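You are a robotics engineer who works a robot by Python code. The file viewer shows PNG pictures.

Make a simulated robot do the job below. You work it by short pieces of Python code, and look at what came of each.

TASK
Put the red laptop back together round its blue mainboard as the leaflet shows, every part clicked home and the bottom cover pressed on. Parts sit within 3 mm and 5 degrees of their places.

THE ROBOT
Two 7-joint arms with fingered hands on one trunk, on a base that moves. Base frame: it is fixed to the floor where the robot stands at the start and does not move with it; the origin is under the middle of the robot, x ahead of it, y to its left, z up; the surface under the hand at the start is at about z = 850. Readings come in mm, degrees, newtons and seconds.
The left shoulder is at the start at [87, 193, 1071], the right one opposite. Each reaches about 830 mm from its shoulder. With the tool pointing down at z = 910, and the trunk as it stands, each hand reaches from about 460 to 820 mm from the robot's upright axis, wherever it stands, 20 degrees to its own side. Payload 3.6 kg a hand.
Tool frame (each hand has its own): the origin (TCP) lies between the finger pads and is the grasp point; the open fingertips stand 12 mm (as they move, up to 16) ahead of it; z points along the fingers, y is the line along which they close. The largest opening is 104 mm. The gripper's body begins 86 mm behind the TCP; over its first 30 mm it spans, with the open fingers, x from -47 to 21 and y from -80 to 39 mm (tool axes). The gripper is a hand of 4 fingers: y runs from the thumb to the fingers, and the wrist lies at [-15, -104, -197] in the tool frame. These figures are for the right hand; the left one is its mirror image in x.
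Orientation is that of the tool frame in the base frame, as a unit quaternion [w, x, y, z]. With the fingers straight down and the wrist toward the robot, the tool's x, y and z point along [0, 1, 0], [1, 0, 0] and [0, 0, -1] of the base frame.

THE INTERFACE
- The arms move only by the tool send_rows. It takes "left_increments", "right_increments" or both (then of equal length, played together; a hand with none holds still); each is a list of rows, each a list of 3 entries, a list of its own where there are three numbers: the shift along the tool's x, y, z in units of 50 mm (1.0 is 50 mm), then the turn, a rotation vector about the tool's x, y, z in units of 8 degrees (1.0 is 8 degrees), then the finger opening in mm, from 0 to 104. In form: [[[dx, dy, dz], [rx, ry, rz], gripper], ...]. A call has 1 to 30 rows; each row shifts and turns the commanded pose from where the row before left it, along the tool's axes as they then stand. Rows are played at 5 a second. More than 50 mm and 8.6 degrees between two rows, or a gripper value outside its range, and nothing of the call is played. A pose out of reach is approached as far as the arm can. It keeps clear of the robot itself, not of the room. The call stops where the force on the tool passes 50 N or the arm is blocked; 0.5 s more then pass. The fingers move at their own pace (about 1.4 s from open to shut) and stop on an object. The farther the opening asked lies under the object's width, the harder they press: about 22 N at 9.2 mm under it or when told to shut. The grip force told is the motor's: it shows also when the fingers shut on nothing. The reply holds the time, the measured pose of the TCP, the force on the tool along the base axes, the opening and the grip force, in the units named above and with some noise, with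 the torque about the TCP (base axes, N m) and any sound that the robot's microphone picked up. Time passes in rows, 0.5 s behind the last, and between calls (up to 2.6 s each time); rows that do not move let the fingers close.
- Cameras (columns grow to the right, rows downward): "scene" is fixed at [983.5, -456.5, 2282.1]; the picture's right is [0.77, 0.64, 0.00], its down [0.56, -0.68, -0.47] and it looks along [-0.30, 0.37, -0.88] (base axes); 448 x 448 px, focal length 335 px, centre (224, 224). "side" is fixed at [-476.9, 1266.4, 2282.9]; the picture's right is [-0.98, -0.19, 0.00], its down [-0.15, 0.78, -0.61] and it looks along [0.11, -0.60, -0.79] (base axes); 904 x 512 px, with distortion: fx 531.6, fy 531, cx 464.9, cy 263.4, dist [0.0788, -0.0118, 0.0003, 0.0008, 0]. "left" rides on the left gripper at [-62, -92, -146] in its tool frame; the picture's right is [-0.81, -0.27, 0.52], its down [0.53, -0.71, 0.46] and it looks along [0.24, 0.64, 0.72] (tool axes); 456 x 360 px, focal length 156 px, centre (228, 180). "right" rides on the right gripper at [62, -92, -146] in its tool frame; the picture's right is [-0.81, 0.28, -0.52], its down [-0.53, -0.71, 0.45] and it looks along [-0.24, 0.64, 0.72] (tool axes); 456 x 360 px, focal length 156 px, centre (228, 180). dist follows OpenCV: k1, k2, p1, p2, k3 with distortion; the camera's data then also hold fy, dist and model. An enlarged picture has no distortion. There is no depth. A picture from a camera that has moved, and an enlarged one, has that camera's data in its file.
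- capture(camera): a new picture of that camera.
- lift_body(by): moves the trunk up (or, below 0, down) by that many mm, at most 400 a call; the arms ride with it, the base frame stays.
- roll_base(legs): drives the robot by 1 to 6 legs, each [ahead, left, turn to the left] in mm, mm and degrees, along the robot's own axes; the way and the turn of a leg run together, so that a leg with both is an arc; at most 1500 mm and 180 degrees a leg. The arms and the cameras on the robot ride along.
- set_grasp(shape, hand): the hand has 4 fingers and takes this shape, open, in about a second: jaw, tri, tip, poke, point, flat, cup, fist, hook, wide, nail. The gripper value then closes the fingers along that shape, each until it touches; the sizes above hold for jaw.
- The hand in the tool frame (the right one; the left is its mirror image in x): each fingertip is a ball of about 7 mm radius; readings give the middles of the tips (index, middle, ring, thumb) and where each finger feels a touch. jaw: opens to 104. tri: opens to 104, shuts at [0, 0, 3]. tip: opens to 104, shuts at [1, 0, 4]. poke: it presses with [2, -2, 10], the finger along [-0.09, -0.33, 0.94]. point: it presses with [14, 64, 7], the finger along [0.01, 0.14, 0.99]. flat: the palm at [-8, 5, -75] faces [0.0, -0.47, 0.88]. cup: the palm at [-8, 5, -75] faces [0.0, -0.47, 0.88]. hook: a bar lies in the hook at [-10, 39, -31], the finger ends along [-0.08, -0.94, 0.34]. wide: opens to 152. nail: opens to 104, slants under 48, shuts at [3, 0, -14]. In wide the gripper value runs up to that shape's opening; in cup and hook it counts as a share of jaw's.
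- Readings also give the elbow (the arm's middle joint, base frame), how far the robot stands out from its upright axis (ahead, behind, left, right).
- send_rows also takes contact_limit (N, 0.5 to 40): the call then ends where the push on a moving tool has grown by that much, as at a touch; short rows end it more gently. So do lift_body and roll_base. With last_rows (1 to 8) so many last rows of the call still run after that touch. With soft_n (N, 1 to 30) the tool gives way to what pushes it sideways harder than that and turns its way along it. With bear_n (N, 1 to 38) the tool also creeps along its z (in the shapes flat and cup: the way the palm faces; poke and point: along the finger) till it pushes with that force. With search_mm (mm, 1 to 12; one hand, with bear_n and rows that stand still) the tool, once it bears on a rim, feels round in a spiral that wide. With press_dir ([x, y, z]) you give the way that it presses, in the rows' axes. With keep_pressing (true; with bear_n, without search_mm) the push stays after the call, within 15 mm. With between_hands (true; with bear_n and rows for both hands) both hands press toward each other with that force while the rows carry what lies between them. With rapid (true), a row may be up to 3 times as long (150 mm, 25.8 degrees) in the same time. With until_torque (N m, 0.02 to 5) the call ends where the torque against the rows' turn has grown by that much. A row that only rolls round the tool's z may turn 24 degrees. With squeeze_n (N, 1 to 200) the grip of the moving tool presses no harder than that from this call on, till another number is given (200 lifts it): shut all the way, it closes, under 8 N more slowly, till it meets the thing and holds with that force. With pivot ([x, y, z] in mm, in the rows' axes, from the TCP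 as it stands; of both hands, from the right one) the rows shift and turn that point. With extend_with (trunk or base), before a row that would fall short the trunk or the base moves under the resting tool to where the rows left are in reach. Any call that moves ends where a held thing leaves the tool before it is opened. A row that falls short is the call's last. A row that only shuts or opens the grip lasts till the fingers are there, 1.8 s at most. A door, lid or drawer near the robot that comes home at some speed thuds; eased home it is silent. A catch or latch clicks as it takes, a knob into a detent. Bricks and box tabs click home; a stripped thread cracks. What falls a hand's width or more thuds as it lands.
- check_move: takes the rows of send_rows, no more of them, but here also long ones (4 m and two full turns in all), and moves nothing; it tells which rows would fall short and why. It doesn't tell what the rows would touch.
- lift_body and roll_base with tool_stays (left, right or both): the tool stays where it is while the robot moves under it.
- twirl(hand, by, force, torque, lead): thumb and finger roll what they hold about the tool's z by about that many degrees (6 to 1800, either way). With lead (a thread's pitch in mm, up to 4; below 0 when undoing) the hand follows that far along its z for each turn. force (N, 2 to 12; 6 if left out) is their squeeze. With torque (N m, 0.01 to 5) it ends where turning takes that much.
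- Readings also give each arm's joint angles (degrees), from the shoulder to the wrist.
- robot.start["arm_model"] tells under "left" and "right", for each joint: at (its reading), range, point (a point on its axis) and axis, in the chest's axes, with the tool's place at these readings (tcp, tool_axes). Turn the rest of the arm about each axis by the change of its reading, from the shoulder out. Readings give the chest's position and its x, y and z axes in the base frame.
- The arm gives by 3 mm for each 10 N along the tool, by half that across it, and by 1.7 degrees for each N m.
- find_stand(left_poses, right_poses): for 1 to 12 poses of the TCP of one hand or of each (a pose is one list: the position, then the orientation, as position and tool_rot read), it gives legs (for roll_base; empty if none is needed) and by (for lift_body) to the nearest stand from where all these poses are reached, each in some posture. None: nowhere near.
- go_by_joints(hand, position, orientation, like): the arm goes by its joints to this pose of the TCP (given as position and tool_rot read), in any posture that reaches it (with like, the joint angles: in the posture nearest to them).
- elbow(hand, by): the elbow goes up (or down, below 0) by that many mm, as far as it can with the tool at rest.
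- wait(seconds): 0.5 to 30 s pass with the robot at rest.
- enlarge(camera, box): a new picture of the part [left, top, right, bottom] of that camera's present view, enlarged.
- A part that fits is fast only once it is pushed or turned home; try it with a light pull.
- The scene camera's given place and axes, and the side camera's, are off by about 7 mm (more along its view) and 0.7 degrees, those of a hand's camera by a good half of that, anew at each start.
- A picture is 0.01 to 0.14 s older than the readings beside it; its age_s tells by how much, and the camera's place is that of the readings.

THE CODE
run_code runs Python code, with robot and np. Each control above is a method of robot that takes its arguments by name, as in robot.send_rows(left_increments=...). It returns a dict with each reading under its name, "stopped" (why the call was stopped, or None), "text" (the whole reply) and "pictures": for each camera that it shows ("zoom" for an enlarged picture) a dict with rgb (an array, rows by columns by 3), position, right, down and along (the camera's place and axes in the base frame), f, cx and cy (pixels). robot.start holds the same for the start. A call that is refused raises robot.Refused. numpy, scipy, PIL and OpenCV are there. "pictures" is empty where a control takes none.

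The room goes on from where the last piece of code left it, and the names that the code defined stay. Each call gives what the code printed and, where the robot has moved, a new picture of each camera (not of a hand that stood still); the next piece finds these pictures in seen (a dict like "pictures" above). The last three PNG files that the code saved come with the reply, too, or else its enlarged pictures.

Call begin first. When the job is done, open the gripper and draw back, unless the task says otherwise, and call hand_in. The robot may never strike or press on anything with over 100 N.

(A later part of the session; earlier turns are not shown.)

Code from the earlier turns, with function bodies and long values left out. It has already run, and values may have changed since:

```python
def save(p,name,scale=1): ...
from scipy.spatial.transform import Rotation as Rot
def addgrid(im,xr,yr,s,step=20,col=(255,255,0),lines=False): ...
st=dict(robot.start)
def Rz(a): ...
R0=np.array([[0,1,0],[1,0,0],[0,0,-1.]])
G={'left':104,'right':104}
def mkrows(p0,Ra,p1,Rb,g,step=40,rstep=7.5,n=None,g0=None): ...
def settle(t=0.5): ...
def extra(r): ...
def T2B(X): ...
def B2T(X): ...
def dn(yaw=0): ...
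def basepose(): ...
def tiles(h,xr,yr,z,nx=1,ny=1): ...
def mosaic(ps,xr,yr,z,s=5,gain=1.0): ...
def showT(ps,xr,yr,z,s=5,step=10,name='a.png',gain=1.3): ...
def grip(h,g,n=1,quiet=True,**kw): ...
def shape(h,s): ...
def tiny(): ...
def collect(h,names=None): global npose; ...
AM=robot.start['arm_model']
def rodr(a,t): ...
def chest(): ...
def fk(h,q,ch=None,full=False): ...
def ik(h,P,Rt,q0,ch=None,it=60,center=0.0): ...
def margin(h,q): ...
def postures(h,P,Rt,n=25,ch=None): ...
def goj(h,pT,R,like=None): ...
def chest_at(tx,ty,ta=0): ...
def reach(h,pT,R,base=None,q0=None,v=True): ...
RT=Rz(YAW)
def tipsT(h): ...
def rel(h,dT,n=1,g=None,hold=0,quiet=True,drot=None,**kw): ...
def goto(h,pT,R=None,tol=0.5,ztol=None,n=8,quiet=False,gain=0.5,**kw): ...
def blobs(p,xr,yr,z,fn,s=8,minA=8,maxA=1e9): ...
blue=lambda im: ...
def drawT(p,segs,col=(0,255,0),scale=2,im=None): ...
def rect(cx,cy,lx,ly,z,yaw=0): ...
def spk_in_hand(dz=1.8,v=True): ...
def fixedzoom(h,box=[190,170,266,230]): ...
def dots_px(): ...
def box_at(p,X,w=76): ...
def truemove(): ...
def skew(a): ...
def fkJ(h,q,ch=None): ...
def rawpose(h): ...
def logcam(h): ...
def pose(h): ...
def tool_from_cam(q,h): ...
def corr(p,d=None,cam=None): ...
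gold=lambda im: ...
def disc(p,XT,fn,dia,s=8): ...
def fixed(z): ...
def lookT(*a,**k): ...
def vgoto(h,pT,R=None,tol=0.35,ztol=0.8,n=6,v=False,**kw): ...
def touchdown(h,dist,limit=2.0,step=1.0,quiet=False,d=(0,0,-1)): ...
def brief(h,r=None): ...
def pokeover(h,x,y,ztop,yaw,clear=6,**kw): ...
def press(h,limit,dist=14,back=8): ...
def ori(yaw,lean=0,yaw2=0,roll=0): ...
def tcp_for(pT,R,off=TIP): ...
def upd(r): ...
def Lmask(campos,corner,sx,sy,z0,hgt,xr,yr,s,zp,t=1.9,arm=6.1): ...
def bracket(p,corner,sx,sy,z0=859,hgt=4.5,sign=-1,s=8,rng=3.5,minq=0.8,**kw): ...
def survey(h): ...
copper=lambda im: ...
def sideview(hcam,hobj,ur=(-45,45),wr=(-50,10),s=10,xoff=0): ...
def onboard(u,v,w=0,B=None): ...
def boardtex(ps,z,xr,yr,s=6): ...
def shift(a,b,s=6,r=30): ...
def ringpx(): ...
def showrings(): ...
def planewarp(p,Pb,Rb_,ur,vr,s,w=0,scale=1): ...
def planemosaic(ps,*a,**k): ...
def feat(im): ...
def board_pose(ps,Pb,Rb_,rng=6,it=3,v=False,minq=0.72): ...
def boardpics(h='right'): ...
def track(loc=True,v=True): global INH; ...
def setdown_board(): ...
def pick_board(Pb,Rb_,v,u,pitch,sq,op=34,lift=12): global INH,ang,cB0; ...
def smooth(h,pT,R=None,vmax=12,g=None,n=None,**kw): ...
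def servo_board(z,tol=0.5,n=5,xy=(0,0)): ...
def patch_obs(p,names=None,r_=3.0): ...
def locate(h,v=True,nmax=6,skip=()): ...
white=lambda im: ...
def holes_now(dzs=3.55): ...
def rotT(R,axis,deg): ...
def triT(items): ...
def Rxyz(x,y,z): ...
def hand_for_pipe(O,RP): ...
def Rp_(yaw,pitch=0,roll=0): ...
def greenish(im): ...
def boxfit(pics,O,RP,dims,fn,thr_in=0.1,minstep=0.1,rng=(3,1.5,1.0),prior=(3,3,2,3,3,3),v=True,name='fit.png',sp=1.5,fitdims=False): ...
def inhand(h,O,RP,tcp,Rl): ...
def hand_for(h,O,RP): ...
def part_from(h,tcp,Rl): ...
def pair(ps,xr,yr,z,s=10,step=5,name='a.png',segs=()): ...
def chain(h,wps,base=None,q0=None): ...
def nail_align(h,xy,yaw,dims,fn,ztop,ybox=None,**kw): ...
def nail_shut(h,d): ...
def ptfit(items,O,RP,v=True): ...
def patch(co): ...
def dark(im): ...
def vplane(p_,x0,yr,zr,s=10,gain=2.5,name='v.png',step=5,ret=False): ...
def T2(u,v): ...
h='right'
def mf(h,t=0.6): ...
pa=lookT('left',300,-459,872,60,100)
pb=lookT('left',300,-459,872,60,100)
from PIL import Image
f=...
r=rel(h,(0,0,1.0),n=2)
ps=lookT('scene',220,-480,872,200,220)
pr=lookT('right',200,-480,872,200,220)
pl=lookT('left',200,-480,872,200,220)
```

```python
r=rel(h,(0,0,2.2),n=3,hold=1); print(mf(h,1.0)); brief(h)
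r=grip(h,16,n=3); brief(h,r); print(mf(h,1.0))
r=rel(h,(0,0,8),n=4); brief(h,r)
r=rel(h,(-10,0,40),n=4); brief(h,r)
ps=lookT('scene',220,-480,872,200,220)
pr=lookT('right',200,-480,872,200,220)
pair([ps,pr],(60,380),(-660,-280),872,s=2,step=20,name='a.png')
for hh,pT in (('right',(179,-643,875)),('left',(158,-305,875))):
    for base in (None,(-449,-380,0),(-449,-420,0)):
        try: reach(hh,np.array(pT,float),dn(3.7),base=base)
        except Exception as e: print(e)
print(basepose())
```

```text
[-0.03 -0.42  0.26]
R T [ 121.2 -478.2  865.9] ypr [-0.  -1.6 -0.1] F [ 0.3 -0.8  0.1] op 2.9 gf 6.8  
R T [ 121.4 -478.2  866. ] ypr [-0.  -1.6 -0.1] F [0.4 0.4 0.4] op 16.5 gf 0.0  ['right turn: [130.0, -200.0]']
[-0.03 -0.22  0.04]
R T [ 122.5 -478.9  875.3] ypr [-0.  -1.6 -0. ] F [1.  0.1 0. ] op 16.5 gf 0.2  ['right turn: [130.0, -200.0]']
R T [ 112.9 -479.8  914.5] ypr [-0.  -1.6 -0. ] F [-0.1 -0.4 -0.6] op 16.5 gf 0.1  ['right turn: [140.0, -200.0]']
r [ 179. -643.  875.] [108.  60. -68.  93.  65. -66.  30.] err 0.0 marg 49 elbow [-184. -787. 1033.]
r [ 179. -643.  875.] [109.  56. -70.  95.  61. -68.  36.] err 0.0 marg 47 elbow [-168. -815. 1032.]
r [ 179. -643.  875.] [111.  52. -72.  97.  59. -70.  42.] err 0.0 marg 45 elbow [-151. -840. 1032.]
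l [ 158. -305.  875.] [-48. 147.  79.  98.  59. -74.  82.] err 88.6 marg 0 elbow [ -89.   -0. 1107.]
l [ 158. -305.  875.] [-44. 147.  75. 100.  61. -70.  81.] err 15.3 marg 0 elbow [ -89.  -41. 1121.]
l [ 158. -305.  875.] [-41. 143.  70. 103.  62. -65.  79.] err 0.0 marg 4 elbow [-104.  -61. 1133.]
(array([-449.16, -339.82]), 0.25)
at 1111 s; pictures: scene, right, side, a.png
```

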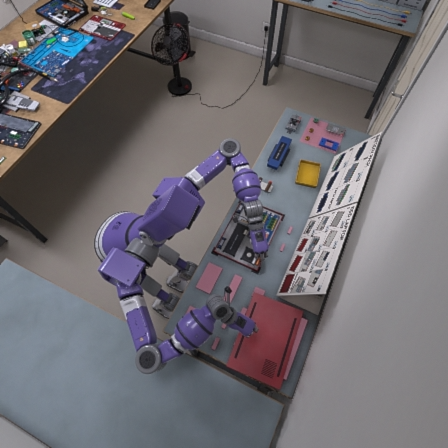

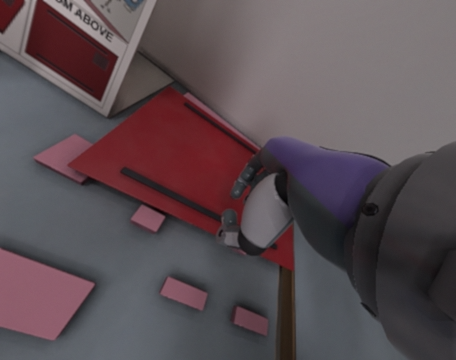

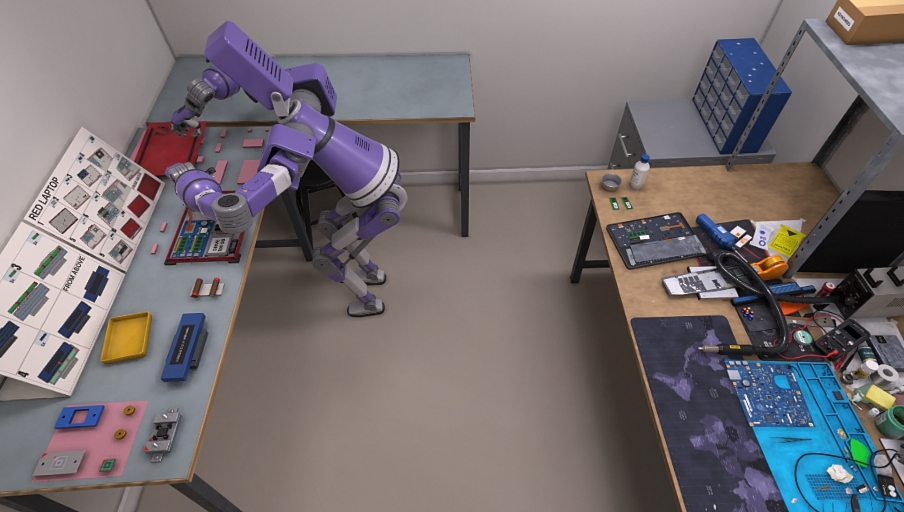

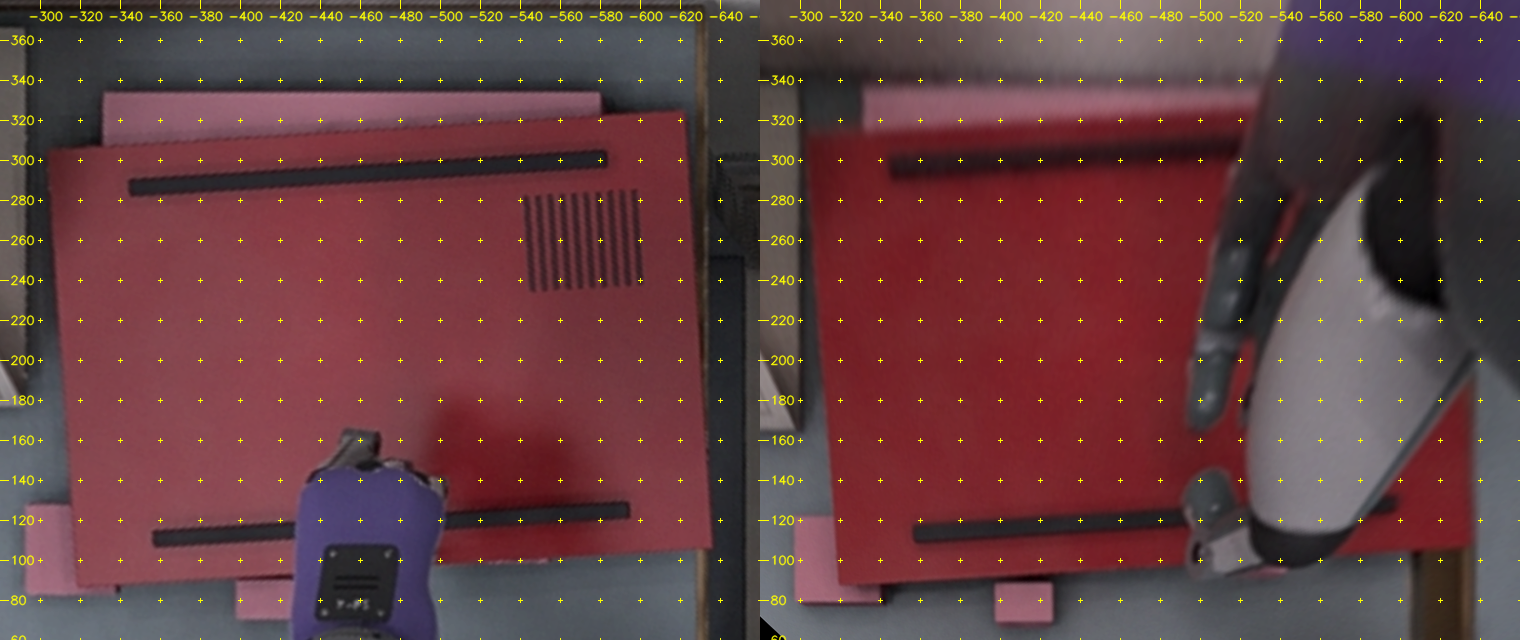

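```python
rng=np.random.default_rng(0)
def allik(h,pT,R,base=None,N=40):
    ch=chest_at(*base) if base else None
    rg=np.array(AM[h]['range']); out=[]
    for k in range(N):
        q0=rg[:,0]+rng.random(7)*(rg[:,1]-rg[:,0])
        q,e=ik(h,T2B(np.array(pT,float)),R,q0,ch,it=120,center=1)
        if e<1 and all(np.abs(q-o).max()>25 for o in out): out.append(q)
    out.sort(key=lambda q:-margin(h,q))
    for q in out[:6]: print(h[0],np.round(q),'marg',round(margin(h,q)),'elbow',np.round(B2T(fk(h,q,ch,True)[3][3])))
    return out
o=allik('left',(158,-305,875),dn(3.7))
print(); o2=allik('left',(158,-305,875),dn(3.7),base=(-449,-400,0))
print(); o3=allik('left',(-99,104,877),dn(0),base=(-620,-63,0))
```

```text
l [ 130.   26.  -98.   97. -122.   75.  -99.] marg 40 elbow [ -71.  -37. 1101.]
l [122.  26. -87.  97.  53. -82.  76.] marg 33 elbow [ -71.  -35. 1064.]
l [  76.  -15.  -14.   97.  164.  105. -166.] marg 0 elbow [-142. -234.  868.]

l [ 129.   36.  -96.  102. -123.   74. -104.] marg 41 elbow [ -93.  -48. 1092.]
l [120.  36. -85. 102.  53. -80.  71.] marg 35 elbow [ -93.  -47. 1058.]
l [-42. 146.  72. 102.  62. -67.  80.] marg 1 elbow [ -95.  -54. 1128.]
l [ -41.  146.   70.  102. -118.   66. -100.] marg 1 elbow [ -95.  -56. 1134.]

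l [ 124.   57.  -90.  125. -125.   77. -108.] marg 19 elbow [-339.  375. 1073.]
l [ 90.  49. -49. 125.  46. -95.  57.] marg 19 elbow [-339.  351.  966.]
l [116.  57. -81. 125.  54. -81.  69.] marg 19 elbow [-338.  374. 1052.]
l [-27. 128.  56. 125.  60. -62.  82.] marg 19 elbow [-339.  360. 1160.]
l [ -26.  129.   54.  125. -120.   60.  -97.] marg 18 elbow [-339.  357. 1166.]
at 1111 s; pictures: none, as the robot has not moved
```

```python
qa,e=reach('left',np.array([0,0,1020.]),Rp_(-10,-15))
qb,e=reach('left',np.array([0,-20,1020.]),Rp_(0,-10),q0=[116,57,-81,125,54,-81,69])
for s in np.linspace(0,1,9):
    q=qa+(qb-qa)*s; P,R,ax,pt=fk('left',q,None,True)
    print(np.round(B2T(P)),np.round(RT.T@R[:,2],2),'elbow',np.round(B2T(pt[3])),'wrist',np.round(B2T(pt[5])))
print(np.round(B2T(fk('right',st['right_joint angles'],None,True)[3])))
```

```text
l [   0.    0. 1020.] [ -2.  81.  66. 130.  82. -69.  24.] err 0.0 marg 14 elbow [-370.  165. 1046.]
l [   0.  -20. 1020.] [115.  91. -53. 133.  78. -76.  44.] err 0.0 marg 11 elbow [-344.  166. 1088.]
[   0.   -0. 1020.] [ 0.25 -0.04 -0.97] elbow [-370.  165. 1046.] wrist [-147.   41. 1183.]
[   5.  -17. 1019.] [ 0.24 -0.06 -0.97] elbow [-355.  165. 1046.] wrist [-139.   29. 1183.]
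[   8.  -30. 1019.] [ 0.23 -0.07 -0.97] elbow [-343.  165. 1050.] wrist [-134.   18. 1185.]
[  10.  -39. 1019.] [ 0.22 -0.06 -0.97] elbow [-335.  165. 1057.] wrist [-130.    7. 1188.]
[  10.  -42. 1020.] [ 0.21 -0.04 -0.98] elbow [-330.  165. 1066.] wrist [-128.   -1. 1191.]
[   9.  -42. 1021.] [ 0.2  -0.03 -0.98] elbow [-329.  165. 1074.] wrist [-129.   -7. 1194.]
[   7.  -37. 1022.] [ 0.19 -0.01 -0.98] elbow [-332.  165. 1082.] wrist [-130.   -9. 1196.]
[   4.  -29. 1021.] [ 0.18  0.   -0.98] elbow [-337.  165. 1086.] wrist [-133.   -8. 1197.]
[   0.  -20. 1020.] [ 0.17 -0.   -0.98] elbow [-344.  166. 1088.] wrist [-137.   -5. 1196.]
[[-362. -464. 1073.]
 [-362. -532. 1073.]
 [-299. -601. 1061.]
 [-132. -742. 1038.]
 [ -70. -670. 1060.]
 [   3. -495. 1108.]
 [  37. -495. 1065.]]
at 1111 s; pictures: none, as the robot has not moved
```

```python
L,Rr_='left','right'
r=rel(L,(-20,0,70),n=4); brief(L,r)
r=smooth(L,np.array([0,0,1020.]),Rp_(-10,-15),vmax=25)
print(st['left_joint angles'])
def R2q(R):
    x,y,z,w=Rot.from_matrix(R).as_quat(); return [float(w),float(x),float(y),float(z)]
r=upd(robot.go_by_joints(hand=L,position=[float(v) for v in T2B(np.array([0,-20,1020.]))],orientation=R2q(Rp_(0,-10)),like=[float(v) for v in qb])); brief(L,r); print(st['left_joint angles'], st['chest position'])
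```

```text
L T [  20.5 -190.2  999. ] ypr [-50.  -15.2   0.2] F [0.4 0.2 0.7] op 0.0 gf 0.1  ['left turn: [190.0, -150.0]']
L T [   0.8    1.  1020.3] ypr [-10.1 -15.   -0.1] F [-1.1  0.1  0.5] op 0.0 gf 0.1  ['left turn: [200.0, -140.0]']
[-7.6, 80.9, 70.9, 129.9, 83.0, -68.5, 24.2]
L T [  -1.2  -21.3 1018.9] ypr [  0.1 -10.   -0.2] F [ 0.2 -0.6 -1.1] op 0.0 gf 0.0  []
[83.8, 92.0, -21.5, 133.0, 78.4, -74.8, 44.1] [374.9, -183.6, 1080.8]
at 1120 s; pictures: scene, left, side
```

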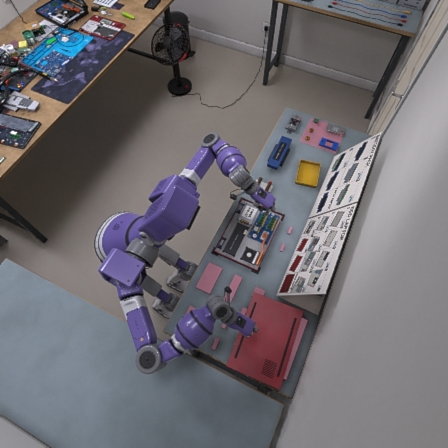

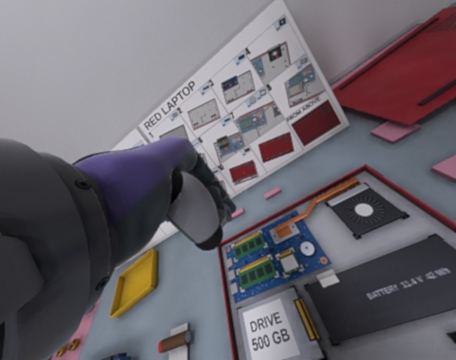

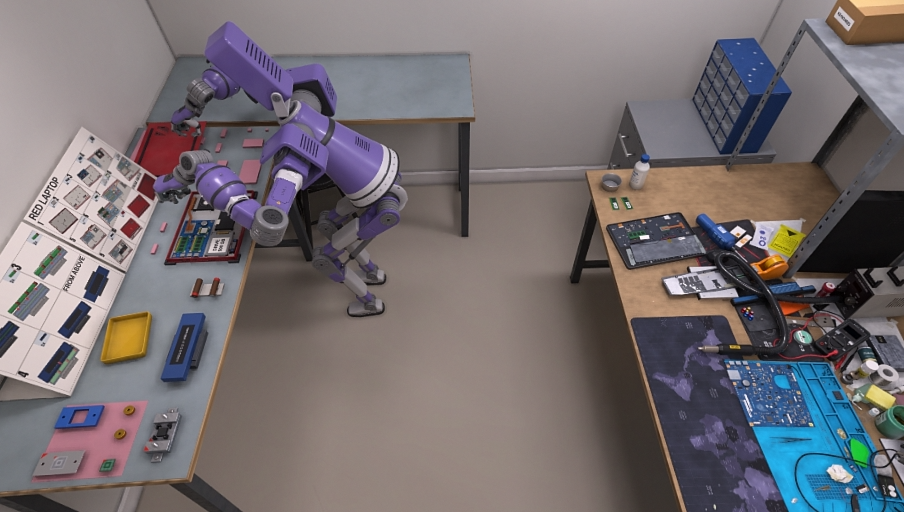

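```python
pl=lookT('left',-49,-63,860,120,170)
ps=lookT('scene',-49,-63,860,130,180)
pair([pl,ps],(-170,70),(-235,110),860,s=2.2,step=20,name='a.png')
pz=robot.enlarge(camera='left',box=[215,50,350,190])['pictures']['zoom']; save(pz,'b.png',2)
```

```text
at 1120 s; pictures: a.png, b.png
```

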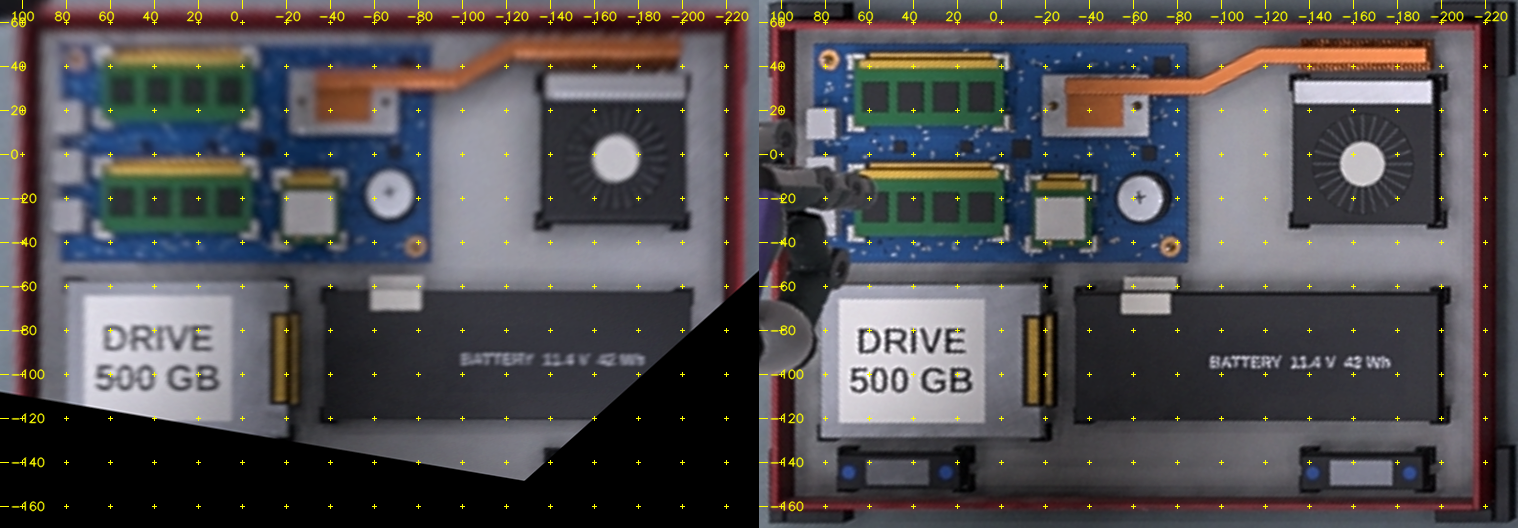

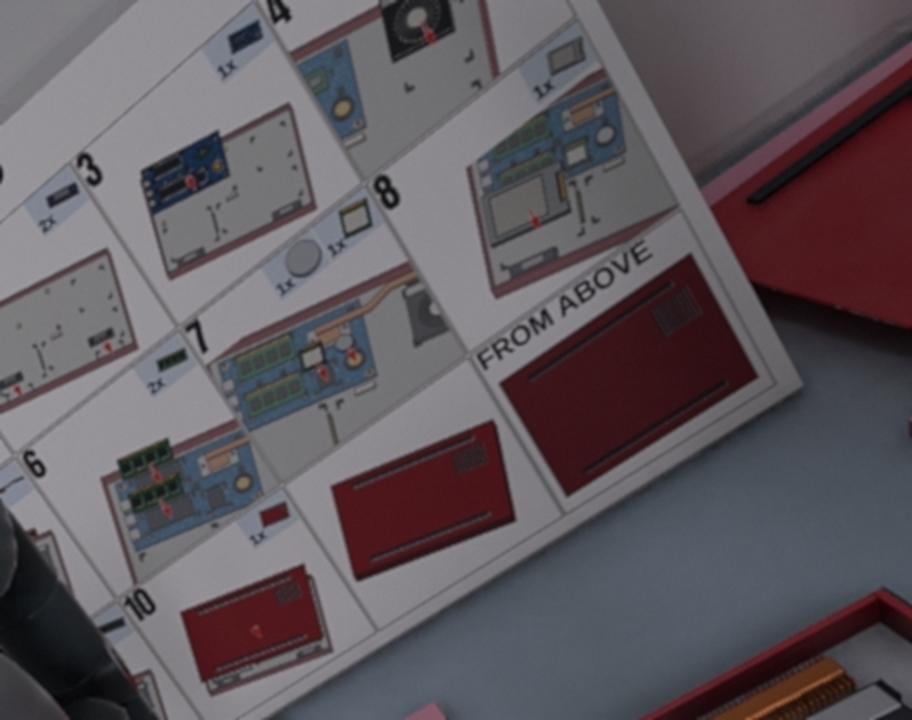

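```python
Rh='right'
r=rel(Rh,(0,0,25),n=2)
for hh in (L,Rh):
    shape(hh,'tip')
for g in (104,90,80,70,60):
    rows=[[[0,0,0],[0,0,0],float(g)]]*3
    r=upd(robot.send_rows(left_increments=rows,right_increments=rows)); G[L]=G[Rh]=g
    print(g,st['left_fingertips'],st['right_fingertips'])
print(st['right_joint angles'],st['left_joint angles'])
```

```text
104 [[0.2, 56.8, 2.8], [8.8, -3.0, -46.7], [26.1, -7.4, -54.7], [0.6, -59.4, 1.0]] [[0.4, 58.5, 2.0], [-8.8, -3.5, -47.6], [-25.0, -7.0, -55.8], [-0.5, -60.8, 1.1]]
90 [[0.7, 46.0, 5.3], [9.2, -4.6, -51.3], [25.2, -7.8, -58.9], [-0.8, -45.7, 4.3]] [[0.3, 43.6, 5.9], [-8.5, -3.6, -51.5], [-25.1, -7.0, -58.1], [-0.6, -44.2, 5.1]]
80 [[0.6, 47.4, 3.6], [8.3, -4.0, -47.1], [24.9, -6.8, -55.7], [0.2, -47.9, 2.9]] [[-0.4, 47.3, 3.3], [-9.0, -2.8, -46.3], [-25.2, -6.7, -55.1], [0.0, -48.2, 2.8]]
70 [[0.0, 42.5, 4.2], [8.3, -4.0, -47.1], [24.5, -7.1, -54.3], [0.3, -43.0, 2.7]] [[0.4, 41.7, 3.9], [-9.0, -3.7, -47.0], [-25.2, -6.7, -55.1], [-0.3, -43.2, 2.7]]
60 [[0.7, 37.2, 4.2], [8.3, -4.0, -47.1], [24.5, -7.1, -54.3], [0.2, -38.1, 3.0]] [[0.5, 36.9, 4.0], [-9.0, -3.7, -47.0], [-25.2, -6.7, -55.1], [0.0, -36.6, 3.4]]
[116.1, 46.3, -67.2, 115.3, 56.5, -91.1, 62.4] [84.0, 91.9, -21.2, 132.9, 78.6, -75.2, 44.0]
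at 1129 s; pictures: scene, right, left, side
```

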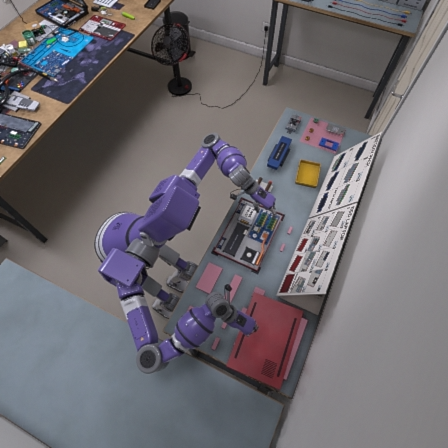

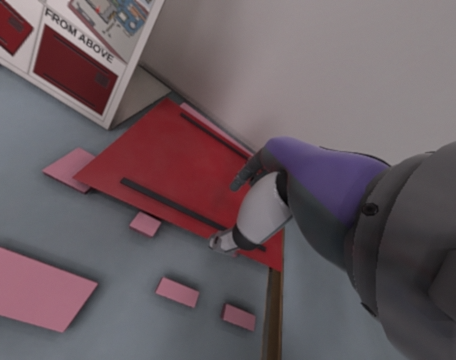

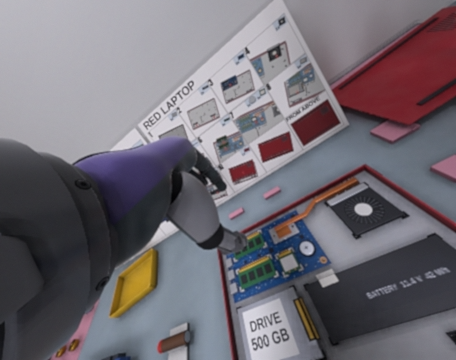

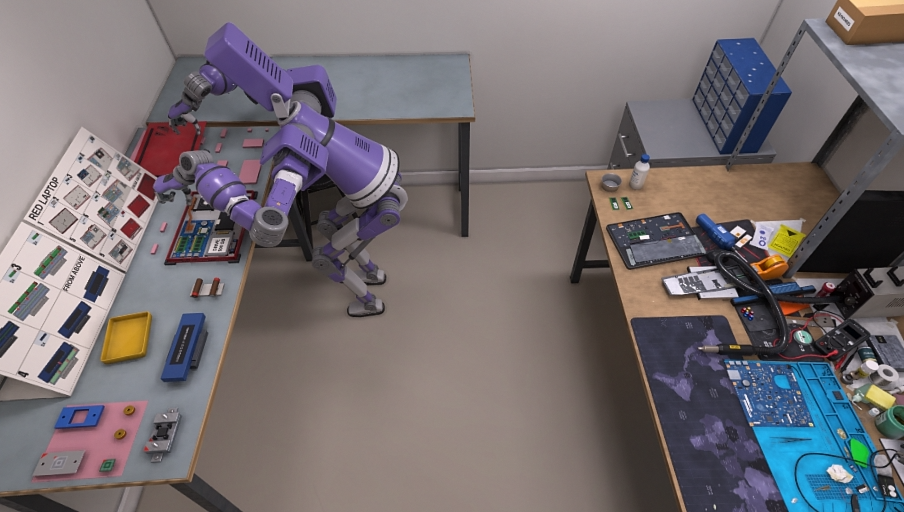

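```python
CC=np.array([207.5,-469.5]); CY=3.75
def cov(u,v,z,C=None,Y=None):
    C=CC if C is None else C; Y=CY if Y is None else Y
    a=np.radians(Y); return np.array([C[0]+u*np.cos(a)-v*np.sin(a),C[1]+u*np.sin(a)+v*np.cos(a),z])
rows=[[[0,0,0],[0,0,0],76.]]*3
r=upd(robot.send_rows(left_increments=rows,right_increments=rows)); G[L]=G[Rh]=76
r=smooth(Rh,cov(-50,-167,920),dn(CY),vmax=25); print(st['right_joint angles'])
p,R=pose(L); rows=mkrows(p,R,T2B(cov(-80,167,950)),dn(CY),76,step=20)
print(robot.check_move(left_increments=rows)['text'][:600])
r=smooth(L,np.array([60,-160,985.]),Rp_(2,-5),vmax=20); print(st['left_joint angles'],B2T(np.array(st['left_elbow'])))
r=smooth(L,cov(-80,167,950),dn(CY),vmax=20); print(st['left_joint angles'],B2T(np.array(st['left_elbow'])))
```

```text
R T [ 168.4 -638.4  917.9] ypr [ 4.1 -0.1  0.2] F [ 0.9 -0.4 -0.2] op 77.8 gf 0.0  ['right turn: [140.0, -90.0]']
[111.0, 60.3, -63.2, 95.4, 67.0, -72.8, 29.3]
every row is in reach
left fingertips at the last pose, as now bent (base frame): [[892.0, -27.0, 945.0], [843.0, -33.0, 996.0], [835.0, -18.0, 1004.0], [805.0, -53.0, 946.0]]
L T [  59.5 -160.6  986.3] ypr [ 1.7 -5.  -0.1] F [ 0.2 -0.   0. ] op 76.3 gf 0.1  ['left turn: [220.0, -130.0]']
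[106.9, 51.1, -47.2, 127.9, 57.7, -103.4, 60.7] [-155.54   85.05 1026.1 ]
L T [ 117.8 -307.   948.6] ypr [ 3.8 -0.1  0.2] F [-0.9  0.1 -0.2] op 76.3 gf 0.0  ['left turn: [150.0, -120.0]']
[116.6, 24.0, -66.1, 105.1, 50.4, -103.4, 71.0] [ -64.44  -39.64 1039.  ]
at 1138 s; pictures: scene, right, left, side
```

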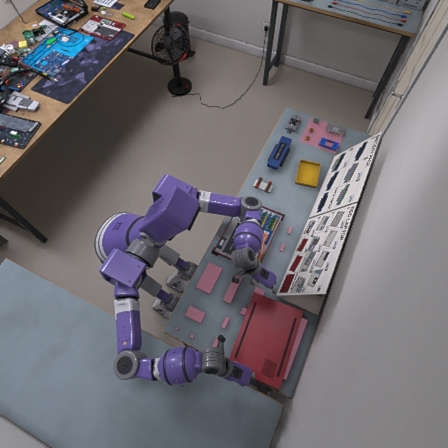

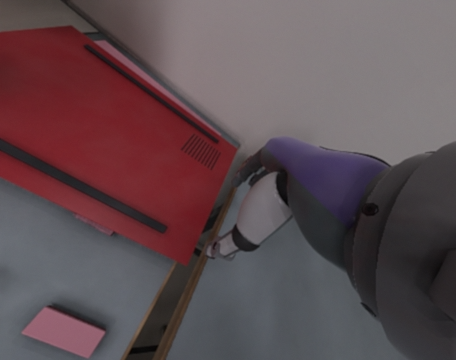

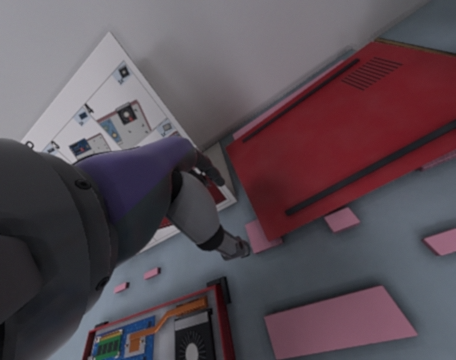

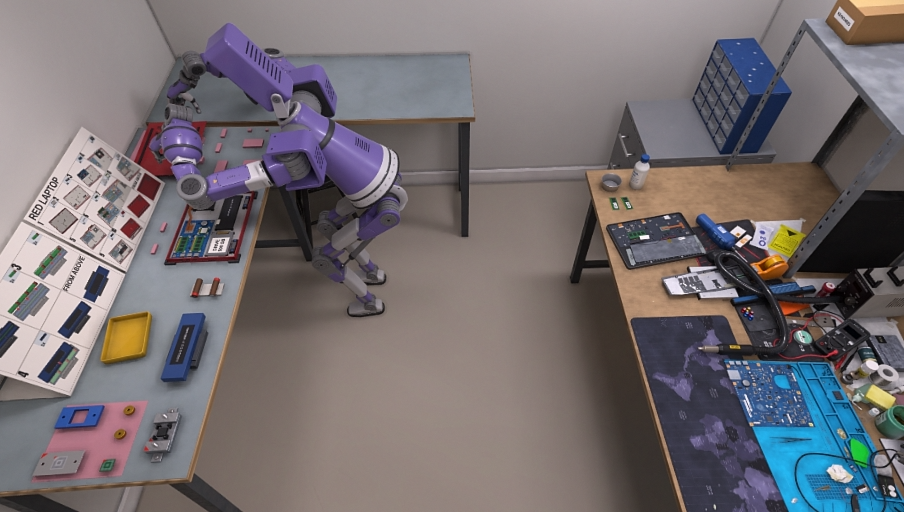

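```python
r=upd(robot.elbow(hand=L,by=35)); brief(L,r); print(st['left_joint angles'],B2T(np.array(st['left_elbow'])))
r=goto(L,cov(-65,167,915),dn(CY),tol=1,n=2,contact_limit=4,step=10)
pl=lookT(L,160,-320,872,90,60); pr=lookT(Rh,180,-630,872,90,60)
a=addgrid(mosaic([pl],(70,260),(-370,-270),872,4,1.5),(70,260),(-370,-270),4,10)
b=addgrid(mosaic([pr],(90,280),(-680,-580),872,4,1.5),(90,280),(-680,-580),4,10)
Image.fromarray(np.hstack([a,b])).save('a.png')
print(cov(-110,160,0),cov(0,160,0),cov(-110,-160,0),cov(0,-160,0)); print(tipsT(L),tipsT(Rh))
```

```text
L T [ 117.  -307.6  949.2] ypr [ 3.7 -0.1  0.2] F [ 0.3 -0.2 -0.5] op 76.3 gf 0.1  []
[124.6, 26.4, -75.2, 105.2, 56.9, -97.4, 75.6] [ -71.09  -31.11 1071.4 ]
it 0 L T [ 132.7 -306.9  914.7] ypr [ 3.7 -0.   0.2] F [ 0.3 -0.1  0. ] op 76.3 gf 0.0  ['left turn: [150.0, -120.0]']
[  87.27 -317.04    0.  ] [ 197.04 -309.84    0.  ] [ 108.2  -636.35    0.  ] [ 217.96 -629.16    0.  ]
[[ 176.76 -303.89  910.6 ]
 [ 128.14 -299.04  961.83]
 [ 123.99 -283.1   969.09]
 [  87.54 -309.63  912.1 ]] [[ 213.54 -634.84  914.55]
 [ 165.67 -647.16  965.11]
 [ 163.81 -663.56  973.14]
 [ 123.59 -640.24  914.35]]
at 1141 s; pictures: scene, left, side, a.png
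```

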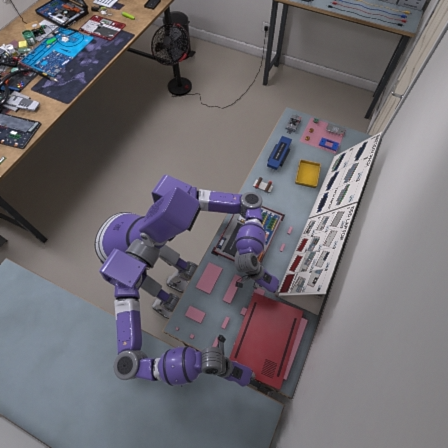

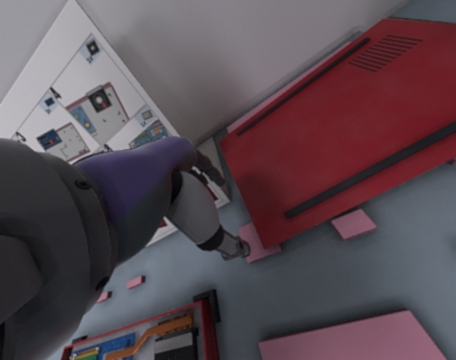

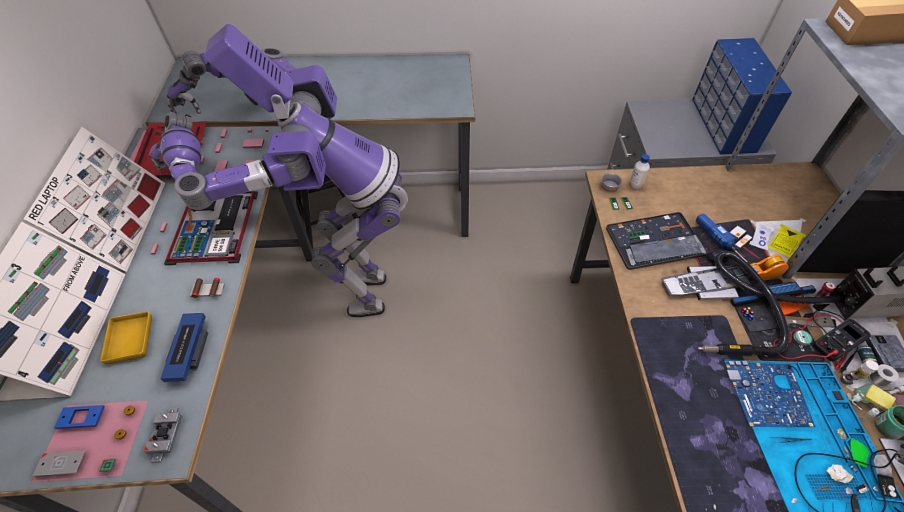

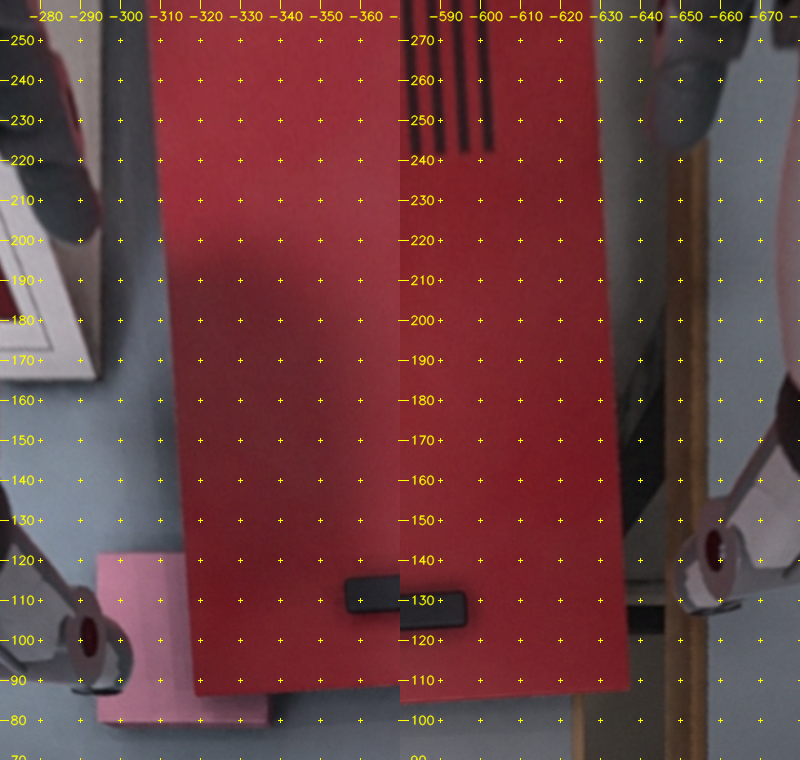

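```python
CC=np.array([206.7,-470.6]); CY=3.7
rows=[[[0,0,0],[0,0,0],86.]]*3
r=upd(robot.send_rows(left_increments=rows,right_increments=rows)); G[L]=G[Rh]=86
r=goto(L,cov(-45,170.5,892),dn(CY),tol=0.9,n=3,contact_limit=3,step=8)
r=goto(Rh,cov(-45,-171,892),dn(CY),tol=0.9,n=3,contact_limit=3,step=8)
r=touchdown(L,18,limit=2.0); r=touchdown(Rh,18,limit=2.0)
print(tipsT(L)[[0,3]],tipsT(Rh)[[0,3]])
pl=lookT(L,150,-312,872,65,30); pr=lookT(Rh,170,-635,872,65,30)
save(pl,'a.png',2); save(pr,'b.png',2)
```

```text
it 1 L T [ 151.4 -303.1  891.4] ypr [ 3.7 -0.2 -0.2] F [ 0.6  0.3 -0.7] op 86.1 gf 0.0  ['left turn: [130.0, -110.0]']
it 2 R T [ 173.2 -644.2  892.5] ypr [ 3.6 -0.3 -0.3] F [-0.1 -0.1  1.1] op 87.4 gf 0.1  ['right turn: [140.0, -90.0]']
L T [ 151.  -304.4  873.6] ypr [ 3.7 -0.2 -0.2] F [-0.5  0.3  0.4] op 86.1 gf 0.1  ['left turn: [130.0, -110.0]']
R T [ 172.2 -645.1  873.5] ypr [ 3.6 -0.3 -0.3] F [ 0.4  0.1 -0.2] op 87.4 gf 0.1  ['right turn: [140.0, -90.0]']
[[ 201.35 -301.24  869.75]
 [ 100.18 -308.04  869.81]] [[ 222.5  -642.38  868.97]
 [ 121.26 -648.22  870.08]]
at 1155 s; pictures: scene, right, left, side, a.png, b.png
```

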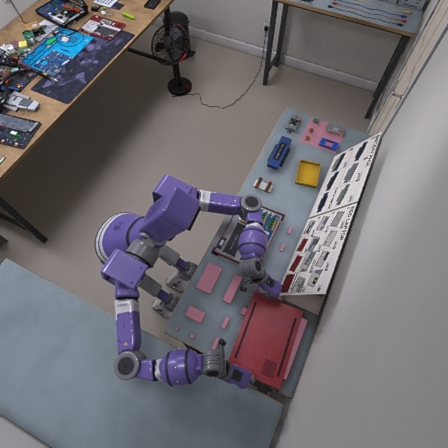

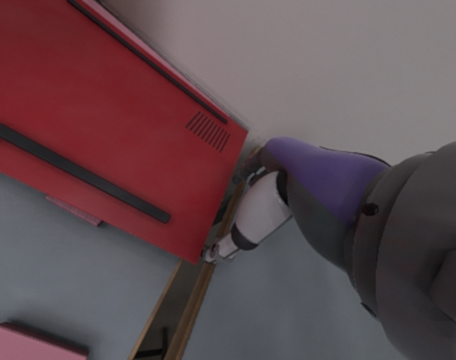

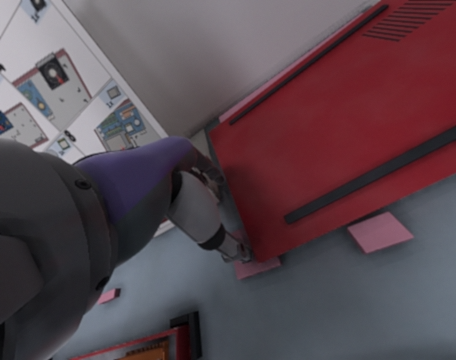

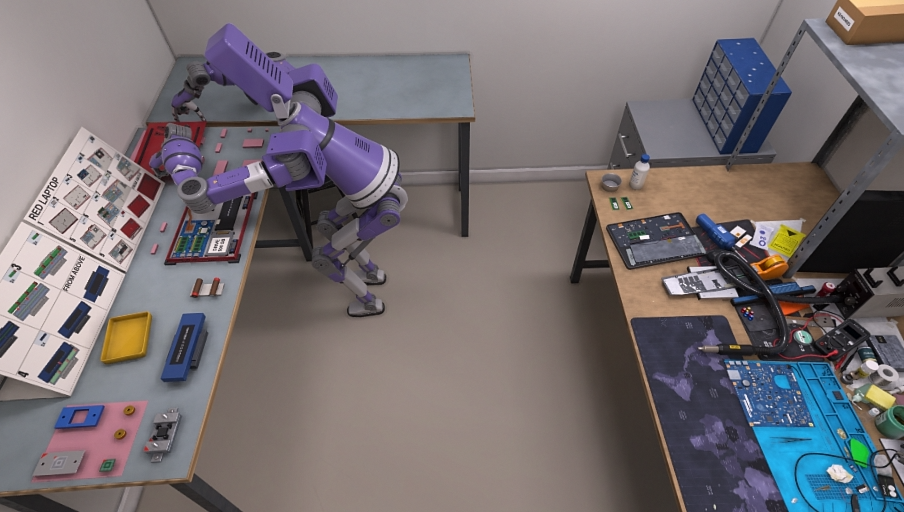

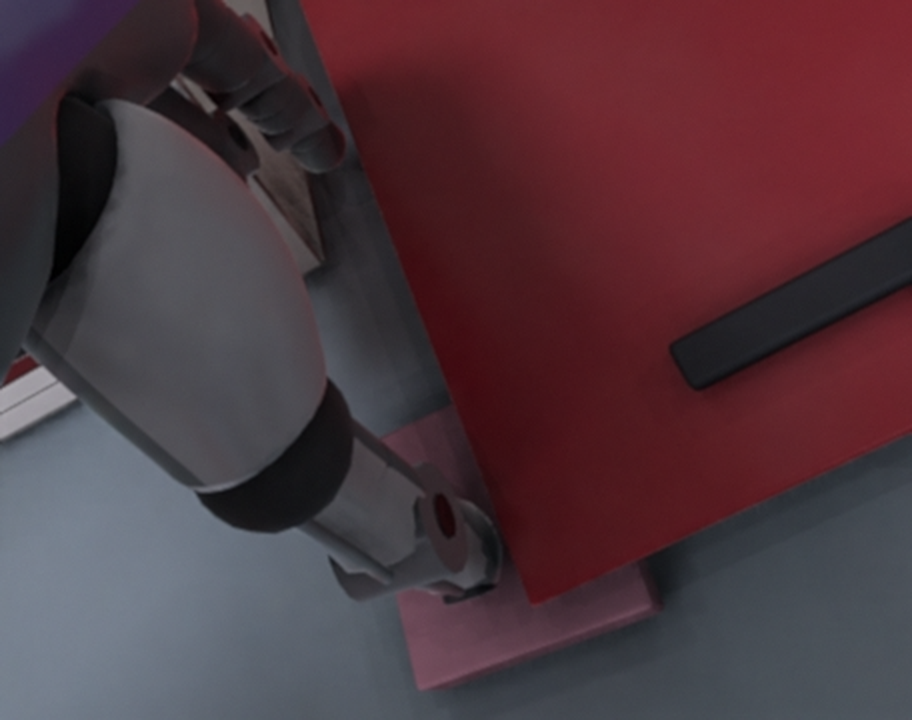

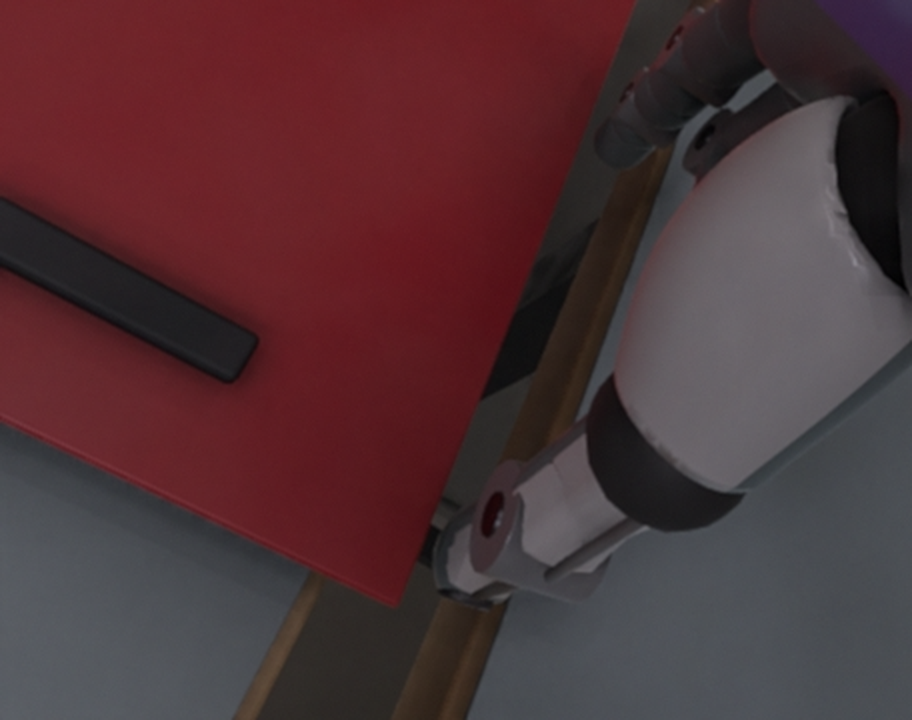

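```python
def rows2(dL,dR,n,yaw=0,hold=0):
    out={}
    for hh,d in ((L,dL),(Rh,dR)):
        p,R=pose(hh); Rb=RT@Rz(yaw)@RT.T@R
        out[hh+'_increments']=mkrows(p,R,p+RT@np.asarray(d,float),Rb,G[hh],n=n)+[[[0,0,0],[0,0,0],float(G[hh])]]*hold
    return out
def both(dL,dR,n=1,yaw=0,hold=0,**kw):
    r=upd(robot.send_rows(**rows2(dL,dR,n,yaw,hold),**kw))
    if r['stopped']: print('STOP',r['stopped'])
    ex=[l for l in extra(r) if 'turn about' not in l]
    if ex: print(ex)
    return r
def rep(t=0.6):
    if t: settle(t)
    for hh in (L,Rh):
        p,R=pose(hh); e=Rot.from_matrix(RT.T@R@R0.T).as_euler('ZYX',degrees=True)
        f=st.get(hh+'_mean force',st[hh+'_ft_force'])
        print(hh[0].upper(),np.round(B2T(p),1),np.round(e,1),'F',np.round(np.array(f)@RT,2),'M',np.round(np.array(st[hh+'_moment'])@RT,2),'tips',st[hh+'_fingertips'][0],st[hh+'_fingertips'][3],'touch',st.get(hh+'_touch'))
    print('gap',np.round(np.linalg.norm(pose(L)[0]-pose(Rh)[0]),1))
ev=np.array([-np.sin(np.radians(CY)),np.cos(np.radians(CY)),0])
rep()
both(-2*ev,3.5*ev,n=4,hold=1); rep()
both(-1.2*ev,1.2*ev,n=2,hold=1); rep()
```

```text
L [ 151.1 -304.4  873.6] [ 3.7 -0.2 -0.2] F [ 0.17 -0.07 -0.04] M [ 0.02  0.01 -0.01] tips [-0.1, 50.4, 4.0] [-0.3, -51.0, 3.6] touch None
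R [ 172.2 -645.6  873.6] [ 3.5 -0.3 -0.3] F [-0.08 -0.08 -0.24] M [0.02 0.01 0.  ] tips [-0.4, 50.3, 4.8] [0.1, -51.1, 3.2] touch None
gap 341.8
L [ 150.4 -306.2  872.6] [ 3.7 -0.2 -0.2] F [-0.06  0.11 -0.03] M [ 0.02 -0.   -0.01] tips [-0.1, 50.4, 4.0] [-0.3, -51.0, 3.6] touch None
R [ 171.7 -641.2  873.7] [ 3.6 -0.3 -0.3] F [-0.29  0.14  0.22] M [-0.01  0.   -0.01] tips [-0.4, 50.3, 4.8] [0.1, -51.1, 3.2] touch None
gap 335.7
L [ 151.3 -306.9  872.1] [ 3.7 -0.2 -0.2] F [0.02 0.75 0.14] M [ 0.    0.01 -0.04] tips [-0.1, 50.4, 4.0] [0.6, -50.8, 3.4] touch [[-7.0, 50.2, -1.4], None, None, [-6.6, -51.0, 1.2]]
R [ 172.3 -640.9  873.5] [ 3.6 -0.2 -0.3] F [ 0.28 -0.83 -0.4 ] M [-0.01 -0.02  0.03] tips [-0.4, 50.3, 4.8] [0.1, -51.1, 3.2] touch [[6.8, 49.8, -0.8], None, None, [7.0, -50.5, 1.3]]
gap 334.7
at 1159 s; pictures: scene, right, side
```

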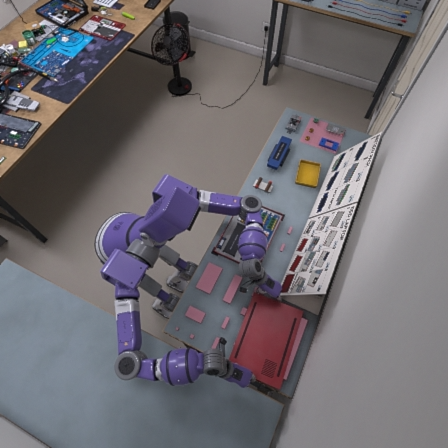

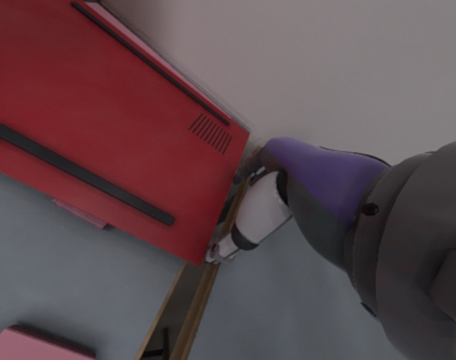

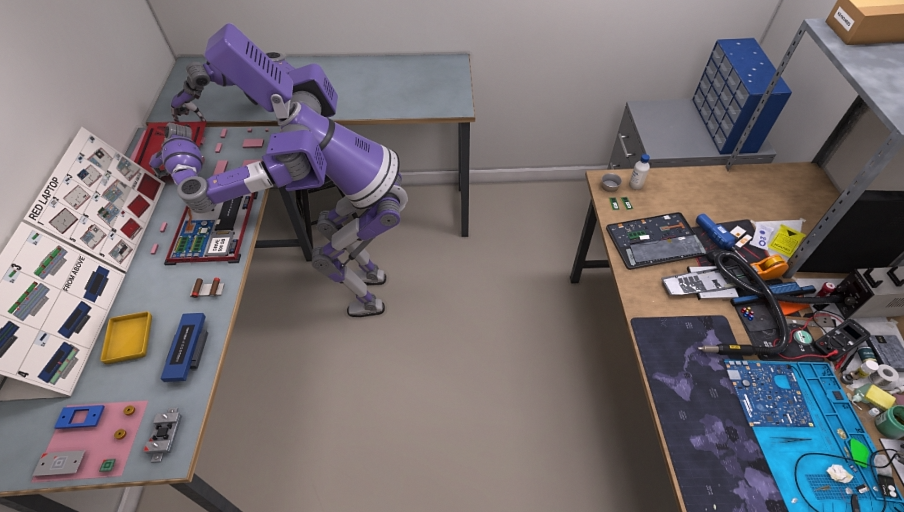

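```python
def mid_pivot():
    pR,RR=pose(Rh); pL,_=pose(L); return [float(v) for v in RR.T@((pL-pR)/2)]
print(mid_pivot())
z=[[[0,0,0],[0,0,0],86.]]*6
r=upd(robot.send_rows(left_increments=z,right_increments=z,between_hands=True,bear_n=7,pivot=mid_pivot())); print(r['stopped'],extra(r))
rep(0); rep(1.0)
```

```text
[167.32794894286062, -0.07985366884498776, -0.2780072123203845]
None ["left joints allow a turn about the tool's z of: [130.0, -100.0]", "right joints allow a turn about the tool's z of: [140.0, -90.0]"]
L [ 151.7 -310.6  872.9] [ 4.1  0.2 -0.1] F [-0.03  4.47  0.45] M [-0.03 -0.02  0.01] tips [1.8, 47.0, 4.1] [3.2, -47.7, 3.2] touch [[-4.0, 46.3, -2.2], None, None, [-3.0, -47.6, 0.9]]
R [ 171.4 -637.6  874. ] [ 3.4 -0.3 -0.4] F [ 0.4  -4.38 -0.03] M [-0.02 -0.03 -0.08] tips [-1.2, 43.2, 5.5] [-4.1, -43.9, 3.6] touch [[4.2, 43.4, 0.1], None, None, [3.8, -44.1, 2.5]]
gap 327.6
L [ 152.  -310.5  872.5] [ 4.2  0.1 -0.1] F [-0.96  6.1   0.03] M [-0.01 -0.03  0.02] tips [2.2, 48.7, 3.1] [3.1, -49.1, 3.0] touch [[-4.8, 49.1, -2.1], None, None, [-2.9, -48.9, 1.2]]
R [ 171.3 -637.7  874. ] [ 3.3 -0.3 -0.4] F [ 0.35 -5.67  0.29] M [-0.04 -0.05 -0.06] tips [-1.1, 46.8, 5.0] [-3.2, -47.5, 3.5] touch [[3.8, 45.9, 0.0], None, None, [3.8, -47.7, 1.7]]
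gap 327.7
at 1162 s; pictures: scene, left, side
```

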